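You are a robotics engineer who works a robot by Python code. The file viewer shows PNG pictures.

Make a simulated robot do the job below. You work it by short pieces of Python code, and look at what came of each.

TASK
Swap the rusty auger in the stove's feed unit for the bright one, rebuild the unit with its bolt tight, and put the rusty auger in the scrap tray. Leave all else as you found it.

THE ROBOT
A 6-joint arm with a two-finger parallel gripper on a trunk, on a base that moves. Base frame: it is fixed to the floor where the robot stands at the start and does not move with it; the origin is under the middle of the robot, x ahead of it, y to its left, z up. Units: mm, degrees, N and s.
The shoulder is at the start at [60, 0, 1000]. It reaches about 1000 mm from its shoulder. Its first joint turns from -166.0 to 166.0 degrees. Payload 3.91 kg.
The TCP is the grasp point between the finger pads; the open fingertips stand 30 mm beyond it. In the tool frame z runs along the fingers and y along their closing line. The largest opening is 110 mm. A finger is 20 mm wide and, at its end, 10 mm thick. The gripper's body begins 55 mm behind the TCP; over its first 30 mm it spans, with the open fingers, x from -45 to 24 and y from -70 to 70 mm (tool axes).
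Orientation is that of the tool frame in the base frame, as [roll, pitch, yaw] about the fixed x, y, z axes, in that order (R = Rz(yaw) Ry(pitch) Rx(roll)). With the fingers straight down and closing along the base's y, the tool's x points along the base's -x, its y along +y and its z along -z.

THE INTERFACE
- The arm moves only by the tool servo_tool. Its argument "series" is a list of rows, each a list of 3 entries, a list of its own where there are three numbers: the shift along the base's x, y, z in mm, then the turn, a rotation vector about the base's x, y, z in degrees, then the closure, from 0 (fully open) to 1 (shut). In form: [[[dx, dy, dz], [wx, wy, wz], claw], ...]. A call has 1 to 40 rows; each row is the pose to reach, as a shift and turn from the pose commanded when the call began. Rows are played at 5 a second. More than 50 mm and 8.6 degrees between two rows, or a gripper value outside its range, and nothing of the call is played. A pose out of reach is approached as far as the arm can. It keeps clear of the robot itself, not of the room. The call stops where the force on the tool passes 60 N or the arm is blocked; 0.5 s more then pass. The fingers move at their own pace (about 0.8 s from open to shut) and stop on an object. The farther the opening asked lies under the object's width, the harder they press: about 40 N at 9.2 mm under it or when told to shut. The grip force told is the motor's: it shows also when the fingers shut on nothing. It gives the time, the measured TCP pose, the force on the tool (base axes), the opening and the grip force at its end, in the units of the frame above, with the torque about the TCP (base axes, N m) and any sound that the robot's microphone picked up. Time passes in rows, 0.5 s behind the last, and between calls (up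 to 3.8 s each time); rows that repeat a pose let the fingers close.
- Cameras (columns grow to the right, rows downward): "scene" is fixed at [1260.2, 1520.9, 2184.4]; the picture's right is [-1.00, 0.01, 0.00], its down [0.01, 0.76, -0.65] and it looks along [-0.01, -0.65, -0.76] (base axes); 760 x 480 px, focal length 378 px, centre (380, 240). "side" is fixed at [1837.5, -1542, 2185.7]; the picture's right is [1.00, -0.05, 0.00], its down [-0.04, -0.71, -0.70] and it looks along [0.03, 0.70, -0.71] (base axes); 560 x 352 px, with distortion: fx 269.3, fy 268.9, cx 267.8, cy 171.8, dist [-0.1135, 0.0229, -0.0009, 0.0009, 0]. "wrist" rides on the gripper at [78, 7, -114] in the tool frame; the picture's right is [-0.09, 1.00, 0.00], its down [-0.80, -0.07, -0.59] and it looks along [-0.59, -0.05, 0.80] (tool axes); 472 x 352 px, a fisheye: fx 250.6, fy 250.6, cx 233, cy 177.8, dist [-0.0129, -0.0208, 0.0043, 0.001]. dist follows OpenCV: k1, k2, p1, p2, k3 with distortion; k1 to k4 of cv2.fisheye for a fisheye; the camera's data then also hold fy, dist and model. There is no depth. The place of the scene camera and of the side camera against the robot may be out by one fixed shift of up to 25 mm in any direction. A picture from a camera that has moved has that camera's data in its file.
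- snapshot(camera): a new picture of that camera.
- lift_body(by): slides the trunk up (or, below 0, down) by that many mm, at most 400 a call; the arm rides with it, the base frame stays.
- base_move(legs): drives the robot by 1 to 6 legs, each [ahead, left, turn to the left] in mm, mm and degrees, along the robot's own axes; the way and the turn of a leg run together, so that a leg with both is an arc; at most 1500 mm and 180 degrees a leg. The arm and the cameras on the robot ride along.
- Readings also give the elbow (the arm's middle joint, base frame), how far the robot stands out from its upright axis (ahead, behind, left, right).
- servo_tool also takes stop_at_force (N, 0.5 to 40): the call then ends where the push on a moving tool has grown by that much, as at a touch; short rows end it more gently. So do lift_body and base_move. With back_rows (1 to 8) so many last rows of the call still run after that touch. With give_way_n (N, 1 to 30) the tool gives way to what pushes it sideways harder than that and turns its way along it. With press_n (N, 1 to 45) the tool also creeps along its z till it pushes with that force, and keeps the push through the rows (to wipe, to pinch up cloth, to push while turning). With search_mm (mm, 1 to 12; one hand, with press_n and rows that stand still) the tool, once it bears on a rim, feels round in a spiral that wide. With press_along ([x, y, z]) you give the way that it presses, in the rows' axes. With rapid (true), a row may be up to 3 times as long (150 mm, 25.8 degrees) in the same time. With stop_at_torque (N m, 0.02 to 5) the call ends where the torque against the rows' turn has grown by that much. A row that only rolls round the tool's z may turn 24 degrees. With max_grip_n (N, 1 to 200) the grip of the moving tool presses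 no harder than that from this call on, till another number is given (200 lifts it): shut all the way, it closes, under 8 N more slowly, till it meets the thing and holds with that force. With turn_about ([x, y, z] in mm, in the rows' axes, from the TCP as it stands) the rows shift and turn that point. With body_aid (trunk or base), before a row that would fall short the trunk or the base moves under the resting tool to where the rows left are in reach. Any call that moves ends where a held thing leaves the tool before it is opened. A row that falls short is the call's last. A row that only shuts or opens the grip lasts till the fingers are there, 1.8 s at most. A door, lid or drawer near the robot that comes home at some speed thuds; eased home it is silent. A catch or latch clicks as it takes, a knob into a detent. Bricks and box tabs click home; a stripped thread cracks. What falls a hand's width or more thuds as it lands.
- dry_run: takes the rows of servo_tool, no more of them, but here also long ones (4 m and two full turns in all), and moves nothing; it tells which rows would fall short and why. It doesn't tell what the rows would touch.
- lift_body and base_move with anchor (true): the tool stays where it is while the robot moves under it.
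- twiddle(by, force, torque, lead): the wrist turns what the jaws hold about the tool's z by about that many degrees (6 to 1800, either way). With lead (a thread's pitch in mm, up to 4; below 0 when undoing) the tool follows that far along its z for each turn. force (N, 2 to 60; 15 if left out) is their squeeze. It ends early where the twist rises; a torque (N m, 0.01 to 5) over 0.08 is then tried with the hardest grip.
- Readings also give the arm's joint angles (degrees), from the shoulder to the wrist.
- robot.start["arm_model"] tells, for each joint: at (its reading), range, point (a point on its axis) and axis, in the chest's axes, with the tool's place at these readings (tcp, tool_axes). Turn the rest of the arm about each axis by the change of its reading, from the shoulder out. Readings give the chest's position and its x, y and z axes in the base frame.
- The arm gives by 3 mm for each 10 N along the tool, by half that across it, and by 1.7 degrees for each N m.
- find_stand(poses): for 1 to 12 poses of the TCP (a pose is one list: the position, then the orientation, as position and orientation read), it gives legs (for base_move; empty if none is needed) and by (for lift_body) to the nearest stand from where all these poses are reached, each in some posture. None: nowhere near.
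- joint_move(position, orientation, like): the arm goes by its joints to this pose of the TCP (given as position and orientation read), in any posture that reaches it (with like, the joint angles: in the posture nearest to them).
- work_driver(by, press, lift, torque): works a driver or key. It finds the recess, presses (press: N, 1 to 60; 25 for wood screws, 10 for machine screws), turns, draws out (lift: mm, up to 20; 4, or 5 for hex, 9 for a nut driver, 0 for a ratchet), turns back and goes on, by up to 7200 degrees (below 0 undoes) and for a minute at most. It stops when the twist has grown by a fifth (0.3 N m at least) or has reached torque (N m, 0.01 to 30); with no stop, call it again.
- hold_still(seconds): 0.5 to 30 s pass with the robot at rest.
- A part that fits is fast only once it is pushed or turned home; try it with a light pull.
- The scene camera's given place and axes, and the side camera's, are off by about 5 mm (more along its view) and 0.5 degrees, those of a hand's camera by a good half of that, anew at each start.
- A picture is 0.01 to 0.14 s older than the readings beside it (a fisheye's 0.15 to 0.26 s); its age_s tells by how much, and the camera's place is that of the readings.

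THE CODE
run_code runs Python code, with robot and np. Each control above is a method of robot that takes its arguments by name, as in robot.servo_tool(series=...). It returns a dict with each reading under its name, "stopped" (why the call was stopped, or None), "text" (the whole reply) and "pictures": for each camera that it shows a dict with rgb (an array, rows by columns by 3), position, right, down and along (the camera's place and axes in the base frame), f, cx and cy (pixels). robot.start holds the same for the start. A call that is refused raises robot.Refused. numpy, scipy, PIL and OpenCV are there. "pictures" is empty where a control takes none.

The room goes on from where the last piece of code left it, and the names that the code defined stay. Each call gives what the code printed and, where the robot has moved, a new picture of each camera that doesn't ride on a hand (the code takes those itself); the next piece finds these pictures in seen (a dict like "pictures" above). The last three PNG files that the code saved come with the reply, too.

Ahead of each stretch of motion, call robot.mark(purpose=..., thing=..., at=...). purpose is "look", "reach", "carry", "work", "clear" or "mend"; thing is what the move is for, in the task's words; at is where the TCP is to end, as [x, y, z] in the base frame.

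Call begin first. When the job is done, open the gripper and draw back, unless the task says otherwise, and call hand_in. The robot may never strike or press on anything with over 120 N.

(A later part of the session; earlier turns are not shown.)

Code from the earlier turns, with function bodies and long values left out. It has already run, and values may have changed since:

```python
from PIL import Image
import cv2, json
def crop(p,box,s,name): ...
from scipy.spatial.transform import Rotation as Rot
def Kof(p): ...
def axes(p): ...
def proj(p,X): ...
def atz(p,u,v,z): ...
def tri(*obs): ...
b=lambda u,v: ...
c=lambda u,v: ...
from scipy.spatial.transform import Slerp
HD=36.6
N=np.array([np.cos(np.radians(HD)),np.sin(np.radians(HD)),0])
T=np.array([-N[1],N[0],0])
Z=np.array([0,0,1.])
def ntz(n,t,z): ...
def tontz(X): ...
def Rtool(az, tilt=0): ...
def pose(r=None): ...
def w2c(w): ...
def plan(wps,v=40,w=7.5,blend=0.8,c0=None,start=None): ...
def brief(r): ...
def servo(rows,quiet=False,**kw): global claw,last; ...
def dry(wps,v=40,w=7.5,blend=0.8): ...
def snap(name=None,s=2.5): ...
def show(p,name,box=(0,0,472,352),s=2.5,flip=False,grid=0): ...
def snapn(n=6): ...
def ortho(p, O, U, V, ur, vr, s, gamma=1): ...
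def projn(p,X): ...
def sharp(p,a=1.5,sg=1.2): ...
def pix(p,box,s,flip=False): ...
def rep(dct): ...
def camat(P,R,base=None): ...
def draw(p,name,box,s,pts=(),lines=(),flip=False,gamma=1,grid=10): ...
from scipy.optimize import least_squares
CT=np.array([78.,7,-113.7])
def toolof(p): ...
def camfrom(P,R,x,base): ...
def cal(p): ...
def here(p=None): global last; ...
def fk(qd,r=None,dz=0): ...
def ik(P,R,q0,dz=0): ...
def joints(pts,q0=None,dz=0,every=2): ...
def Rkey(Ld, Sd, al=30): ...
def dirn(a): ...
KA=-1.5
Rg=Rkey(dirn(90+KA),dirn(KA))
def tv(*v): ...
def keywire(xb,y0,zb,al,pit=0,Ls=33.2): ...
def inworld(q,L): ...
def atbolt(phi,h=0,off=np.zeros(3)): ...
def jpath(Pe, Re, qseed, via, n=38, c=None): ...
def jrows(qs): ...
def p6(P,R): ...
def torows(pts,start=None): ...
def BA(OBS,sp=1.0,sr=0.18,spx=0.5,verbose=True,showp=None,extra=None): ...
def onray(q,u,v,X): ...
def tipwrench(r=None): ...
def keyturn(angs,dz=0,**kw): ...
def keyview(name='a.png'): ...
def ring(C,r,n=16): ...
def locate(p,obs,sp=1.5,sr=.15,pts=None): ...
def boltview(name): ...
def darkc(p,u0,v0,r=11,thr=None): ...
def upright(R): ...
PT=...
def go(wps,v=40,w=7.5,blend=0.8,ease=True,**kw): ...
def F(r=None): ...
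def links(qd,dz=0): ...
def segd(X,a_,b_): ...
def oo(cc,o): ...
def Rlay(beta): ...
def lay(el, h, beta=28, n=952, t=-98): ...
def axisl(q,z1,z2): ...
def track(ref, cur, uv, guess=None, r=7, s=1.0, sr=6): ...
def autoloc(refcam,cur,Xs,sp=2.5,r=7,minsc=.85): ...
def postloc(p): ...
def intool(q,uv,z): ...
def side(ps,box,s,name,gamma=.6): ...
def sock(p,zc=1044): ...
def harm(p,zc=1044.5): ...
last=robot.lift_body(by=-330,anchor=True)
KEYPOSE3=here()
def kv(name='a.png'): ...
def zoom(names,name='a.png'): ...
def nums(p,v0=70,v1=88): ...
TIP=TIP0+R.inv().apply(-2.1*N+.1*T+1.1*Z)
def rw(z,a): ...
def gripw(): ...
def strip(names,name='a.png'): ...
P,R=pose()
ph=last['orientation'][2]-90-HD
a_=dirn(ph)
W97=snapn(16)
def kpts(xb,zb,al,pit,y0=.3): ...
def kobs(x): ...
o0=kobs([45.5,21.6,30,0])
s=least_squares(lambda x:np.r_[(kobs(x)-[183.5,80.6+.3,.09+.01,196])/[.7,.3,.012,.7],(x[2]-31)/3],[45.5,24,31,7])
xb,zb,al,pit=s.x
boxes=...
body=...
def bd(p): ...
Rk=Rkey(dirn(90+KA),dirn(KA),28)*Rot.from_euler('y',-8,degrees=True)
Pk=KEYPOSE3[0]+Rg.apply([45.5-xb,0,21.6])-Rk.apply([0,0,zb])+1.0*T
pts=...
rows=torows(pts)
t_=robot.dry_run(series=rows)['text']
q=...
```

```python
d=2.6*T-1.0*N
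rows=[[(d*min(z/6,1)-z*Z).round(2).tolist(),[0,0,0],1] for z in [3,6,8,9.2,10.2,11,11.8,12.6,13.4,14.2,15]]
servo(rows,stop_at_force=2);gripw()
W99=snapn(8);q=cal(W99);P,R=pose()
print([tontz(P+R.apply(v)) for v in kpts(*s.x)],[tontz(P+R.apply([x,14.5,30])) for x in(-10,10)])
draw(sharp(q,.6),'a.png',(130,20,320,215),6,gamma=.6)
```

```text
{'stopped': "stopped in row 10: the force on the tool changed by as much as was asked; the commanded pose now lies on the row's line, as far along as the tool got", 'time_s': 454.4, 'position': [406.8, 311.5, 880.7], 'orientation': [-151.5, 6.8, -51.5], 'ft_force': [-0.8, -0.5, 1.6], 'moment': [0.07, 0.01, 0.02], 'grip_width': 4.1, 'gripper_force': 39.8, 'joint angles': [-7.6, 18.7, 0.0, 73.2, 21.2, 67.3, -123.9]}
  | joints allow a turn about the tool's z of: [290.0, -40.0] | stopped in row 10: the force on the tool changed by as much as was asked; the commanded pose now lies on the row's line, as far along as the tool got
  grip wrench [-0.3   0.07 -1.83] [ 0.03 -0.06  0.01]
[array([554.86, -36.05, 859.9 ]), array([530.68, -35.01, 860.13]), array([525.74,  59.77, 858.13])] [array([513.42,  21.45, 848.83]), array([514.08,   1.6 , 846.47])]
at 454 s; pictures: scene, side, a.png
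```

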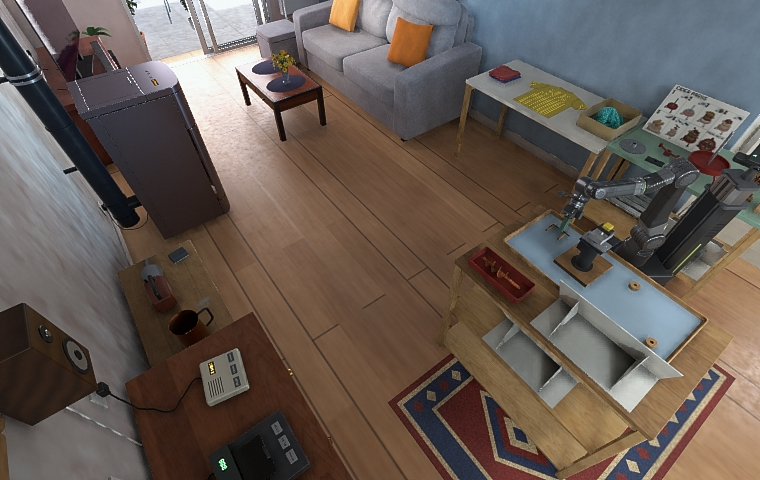

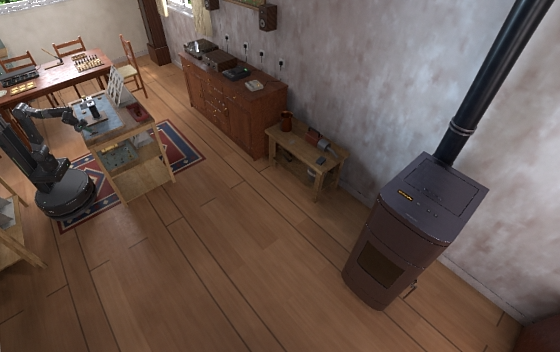

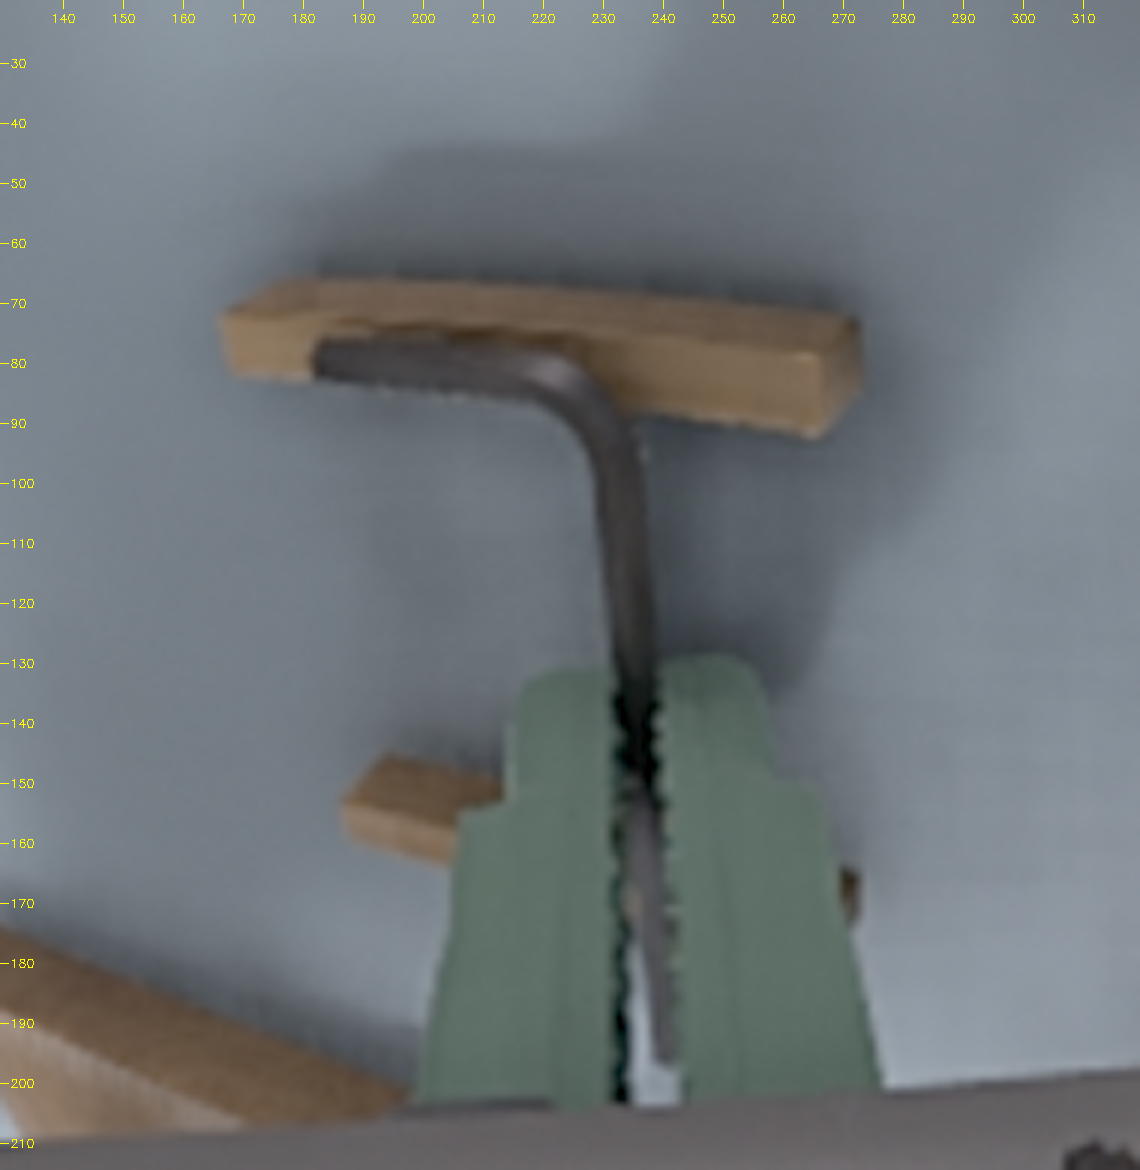

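```python
P,R=pose();Pe=ntz(420,-10,1090)
robot.mark(purpose='clear',thing='hex key',at=Pe.round(1).tolist())
c9=w2c(9);zt=R.apply([0,0,1]);Re=R*Rot.from_euler('y',-14,degrees=True)
pts=[(P,R,c9),(P-.3*zt,R,c9),(P-3*zt,R,c9),(P-10*zt,R,c9),(P-22*zt,R,c9)]
P1=P-22*zt
for u,w_ in [(.1,12),(.24,30),(.42,55),(.6,80),(.77,100),(.9,110),(.975,110),(1,110)]:
    pts.append((P1+u*(Pe-P1),Slerp([0,1],Rot.concatenate([R,Re]))(u),max(w2c(w_),0)))
rows=torows(pts);t_=robot.dry_run(series=rows)['text'];print(t_)
if 'every row' in t_:
    servo(rows);print(last['text'])
    W100=snapn(12);q=cal(W100)
    draw(sharp(q,.6),'a.png',(0,0,472,352),3,gamma=.65,grid=40)
    draw(sharp(q,.6),'b.png',(90,30,330,215),6,gamma=.6,grid=20,pts=[PT[n] for n in('keytip','keyend','btop','tabL','tabR','gbFL','gbFR','statFL','statFR')])
```

```text
every row is in reach
{'stopped': None, 'time_s': 458.4, 'position': [342.9, 242.5, 1090.4], 'orientation': [-150.2, 18.9, -44.3], 'ft_force': [0.3, -0.4, 0.3], 'moment': [-0.01, -0.01, 0.01], 'grip_width': 110.4, 'gripper_force': 0.0, 'joint angles': [7.2, 16.9, 0.0, 41.8, 37.4, 111.1, -120.7]}
  | joints allow a turn about the tool's z of: [290.0, -50.0]
time_s: 458.4
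position: [342.9, 242.5, 1090.4]
orientation: [-150.2, 18.9, -44.3]
ft_force: [0.3, -0.4, 0.3]
moment: [-0.01, -0.01, 0.01]
grip_width: 110.4
gripper_force: 0.0
joint angles: [7.2, 16.9, 0.0, 41.8, 37.4, 111.1, -120.7]
elbow: [-31.7, 224.2, 1145.2]
joints allow a turn about the tool's z of: [290.0, -50.0]
trunk travel left (down, up): [-132.0, 408.0]
robot x, y, heading: [-166.4, 234.7, -0.1]
stands out: [571.0, 280.0, 280.0, 280.0]
chest position: [-168.6, 234.0, 721.8]
chest axes: [[1.0, 0.0008, -0.0007], [-0.0008, 1.0, 0.0001], [0.0007, -0.0001, 1.0]]
at 458 s; pictures: scene, side, a.png, b.png
```

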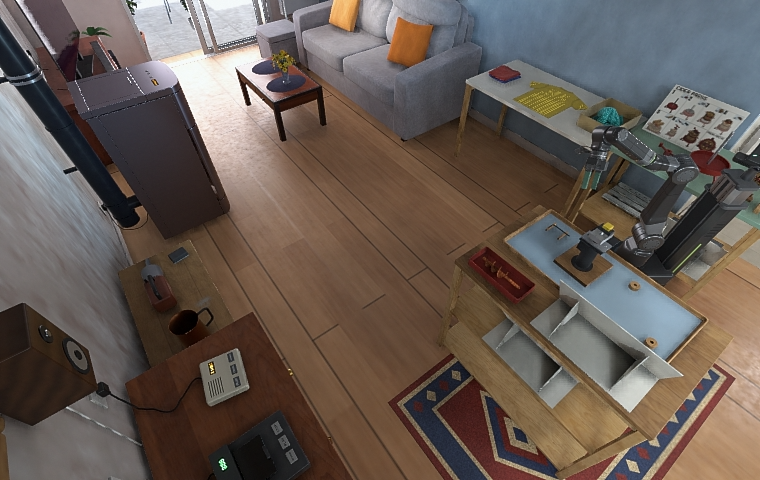

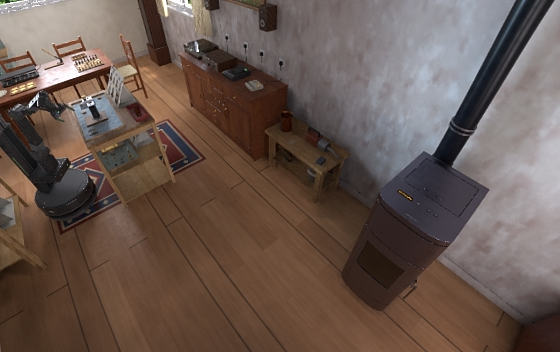

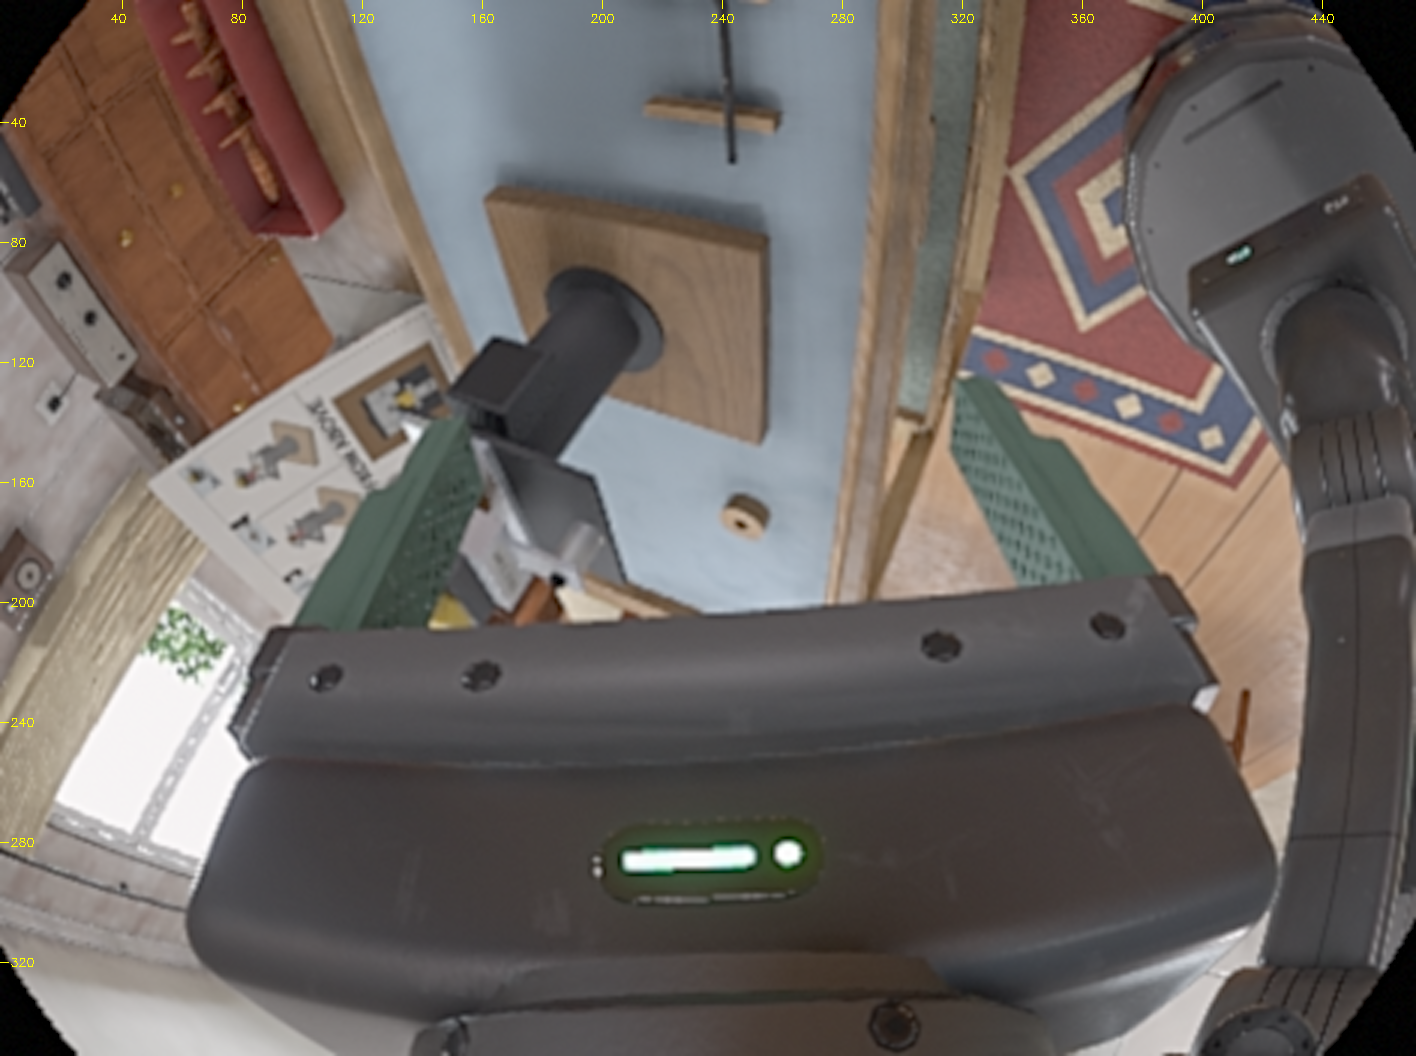

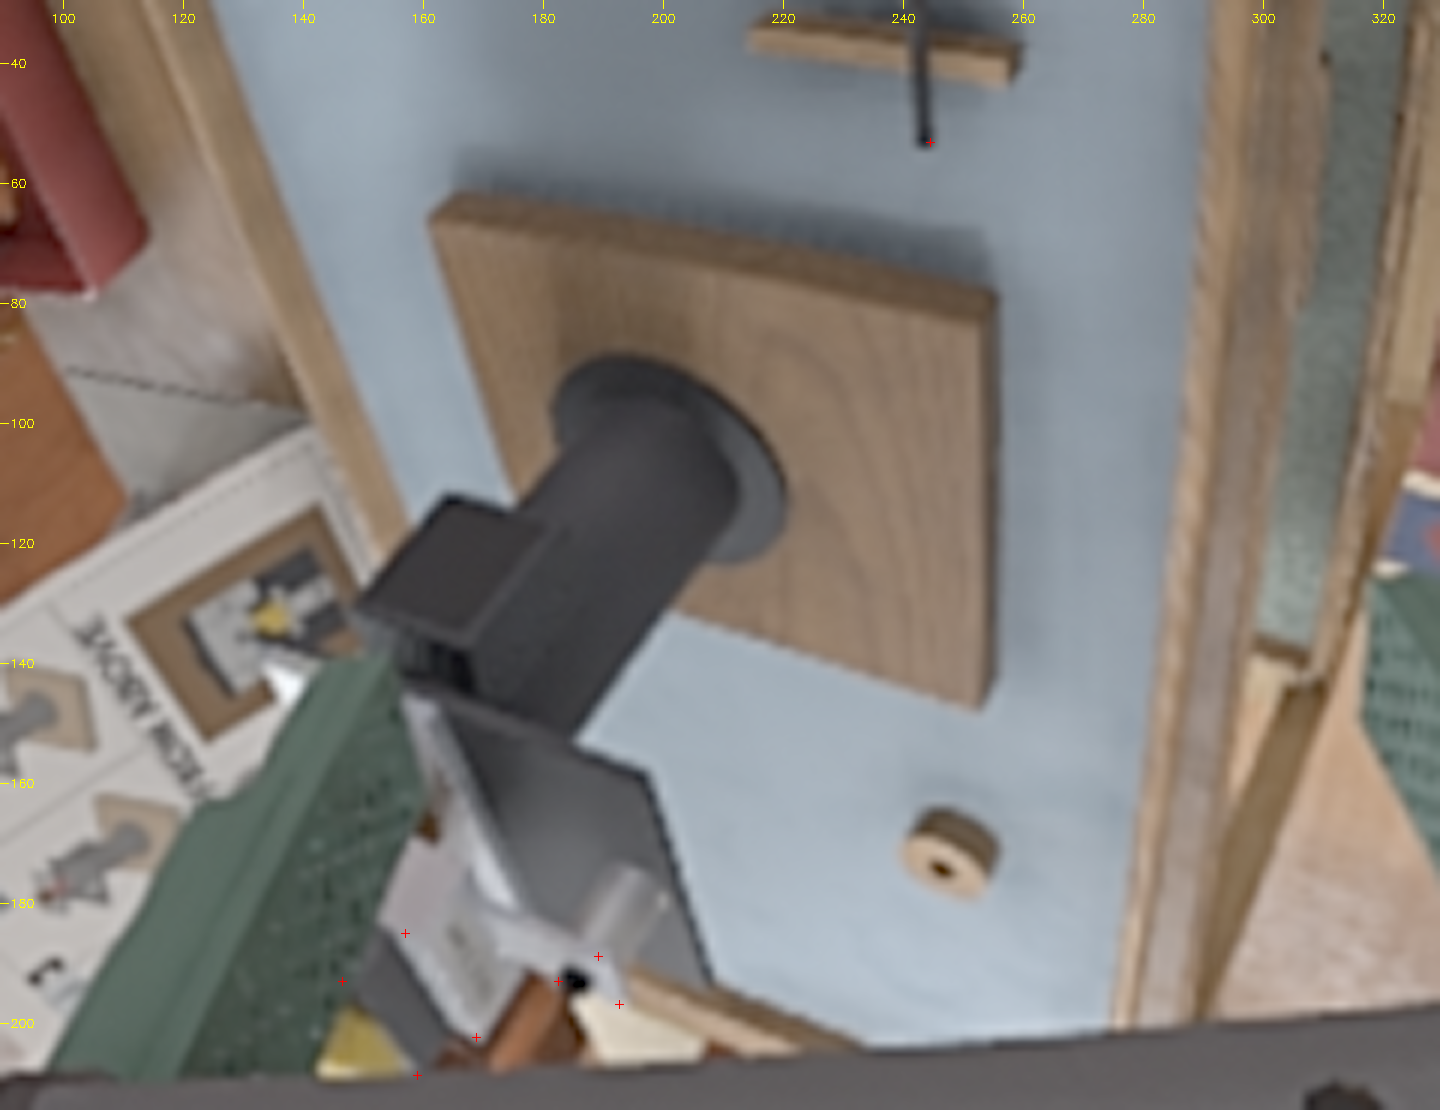

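```python
def avg(cam,n=10):
    out=[]
    for _ in range(n):
        r=robot.snapshot(camera=cam);out.append(r['pictures'][cam]['rgb'].astype(np.float32))
    return np.mean(out,0)
sc=avg('scene');sd=avg('side');s0=robot.start['pictures']['scene']['rgb'].astype(np.float32);d0=robot.start['pictures']['side']['rgb'].astype(np.float32)
def up(a,b,s): return cv2.resize(a[b[1]:b[3],b[0]:b[2]],None,fx=s,fy=s,interpolation=cv2.INTER_CUBIC).clip(0,255).astype(np.uint8)
b=(450,195,720,375)
Image.fromarray(np.vstack([up(s0,b,4),up(sc,b,4)])).save('a.png')
df=lambda a,b:np.clip(np.abs(cv2.GaussianBlur(a,(0,0),1)-cv2.GaussianBlur(b,(0,0),1))*5,0,255).astype(np.uint8)
o=np.zeros((480,1320,3),np.uint8);o[:,:760]=df(s0,sc);o[:352,760:]=df(d0,sd);Image.fromarray(o).save('b.png')
```

```text
at 458 s; pictures: a.png, b.png
```

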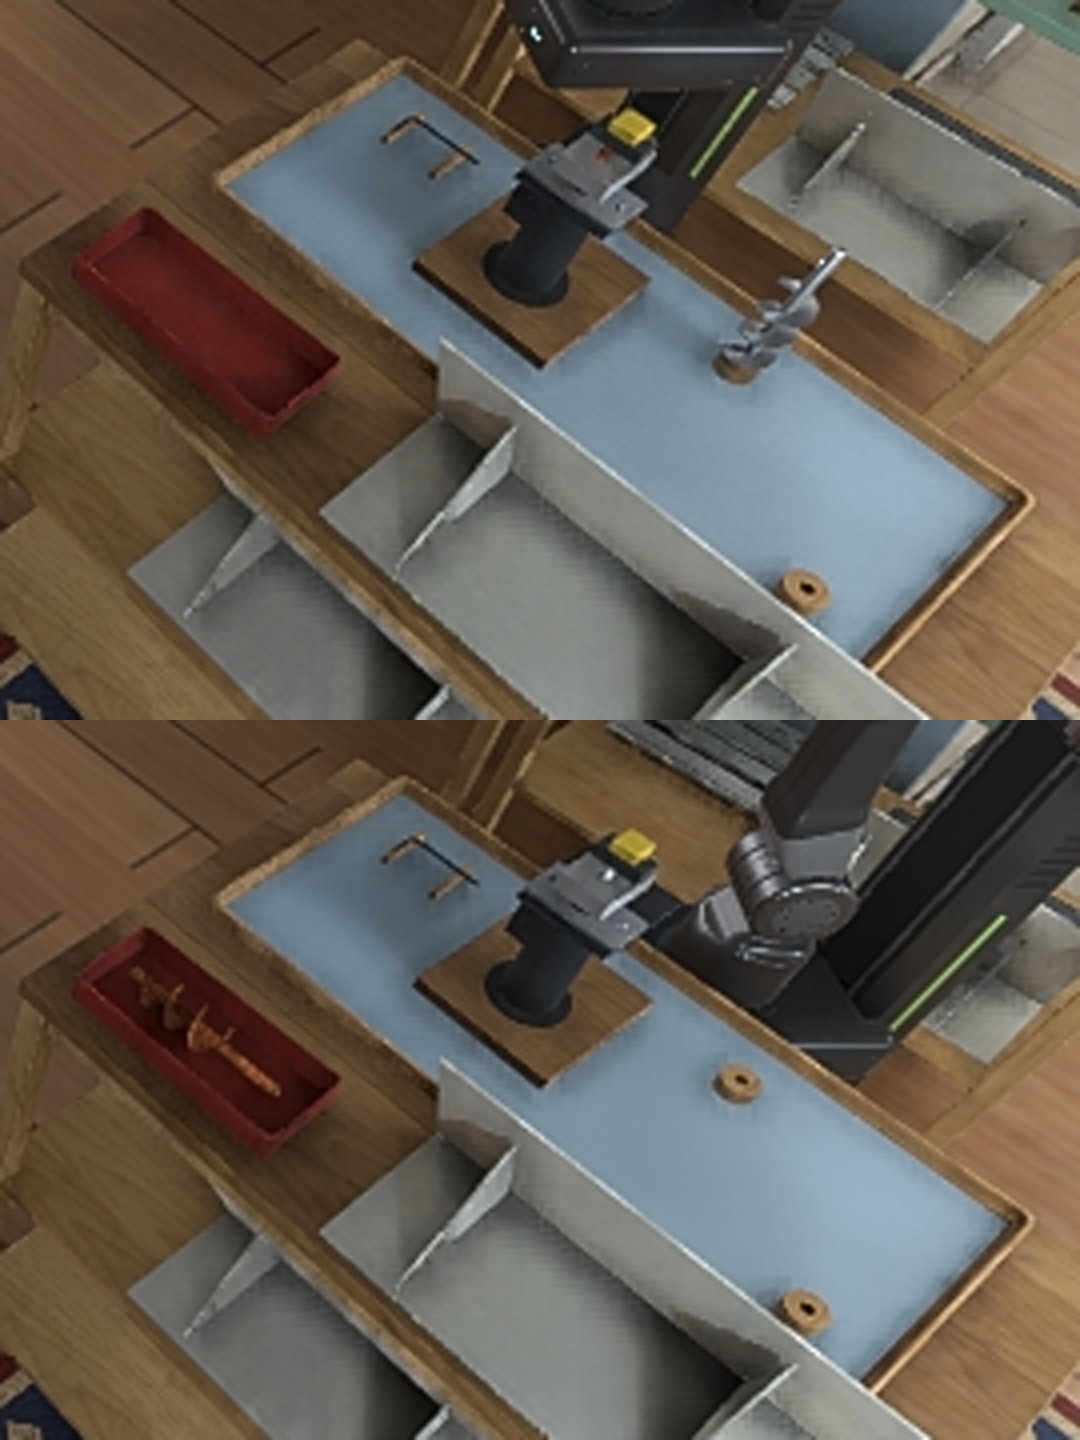

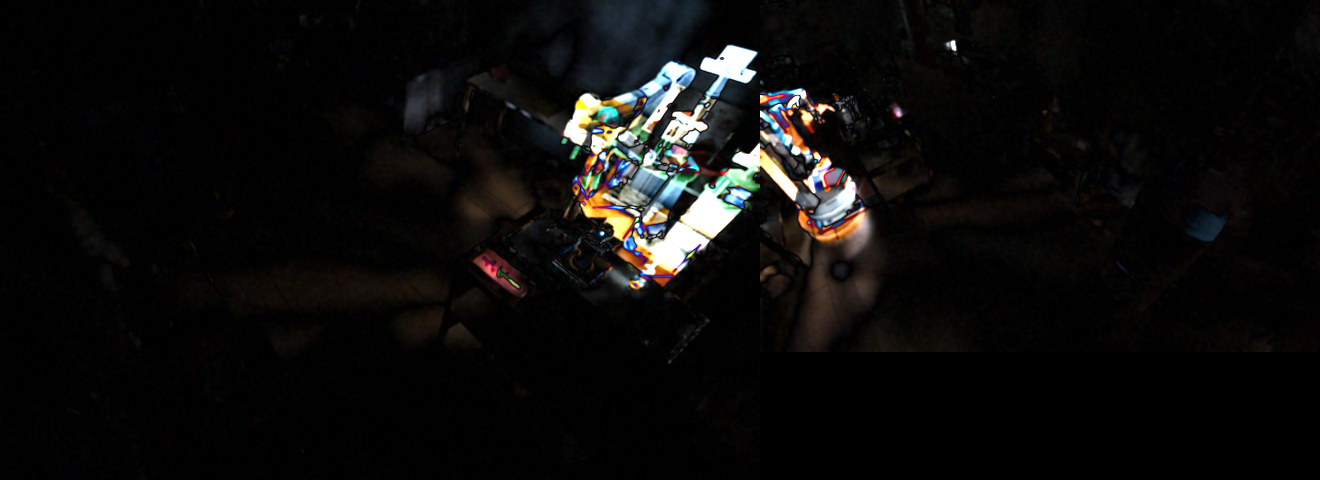

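Request:
hand_in()

```text
Handed in.
```

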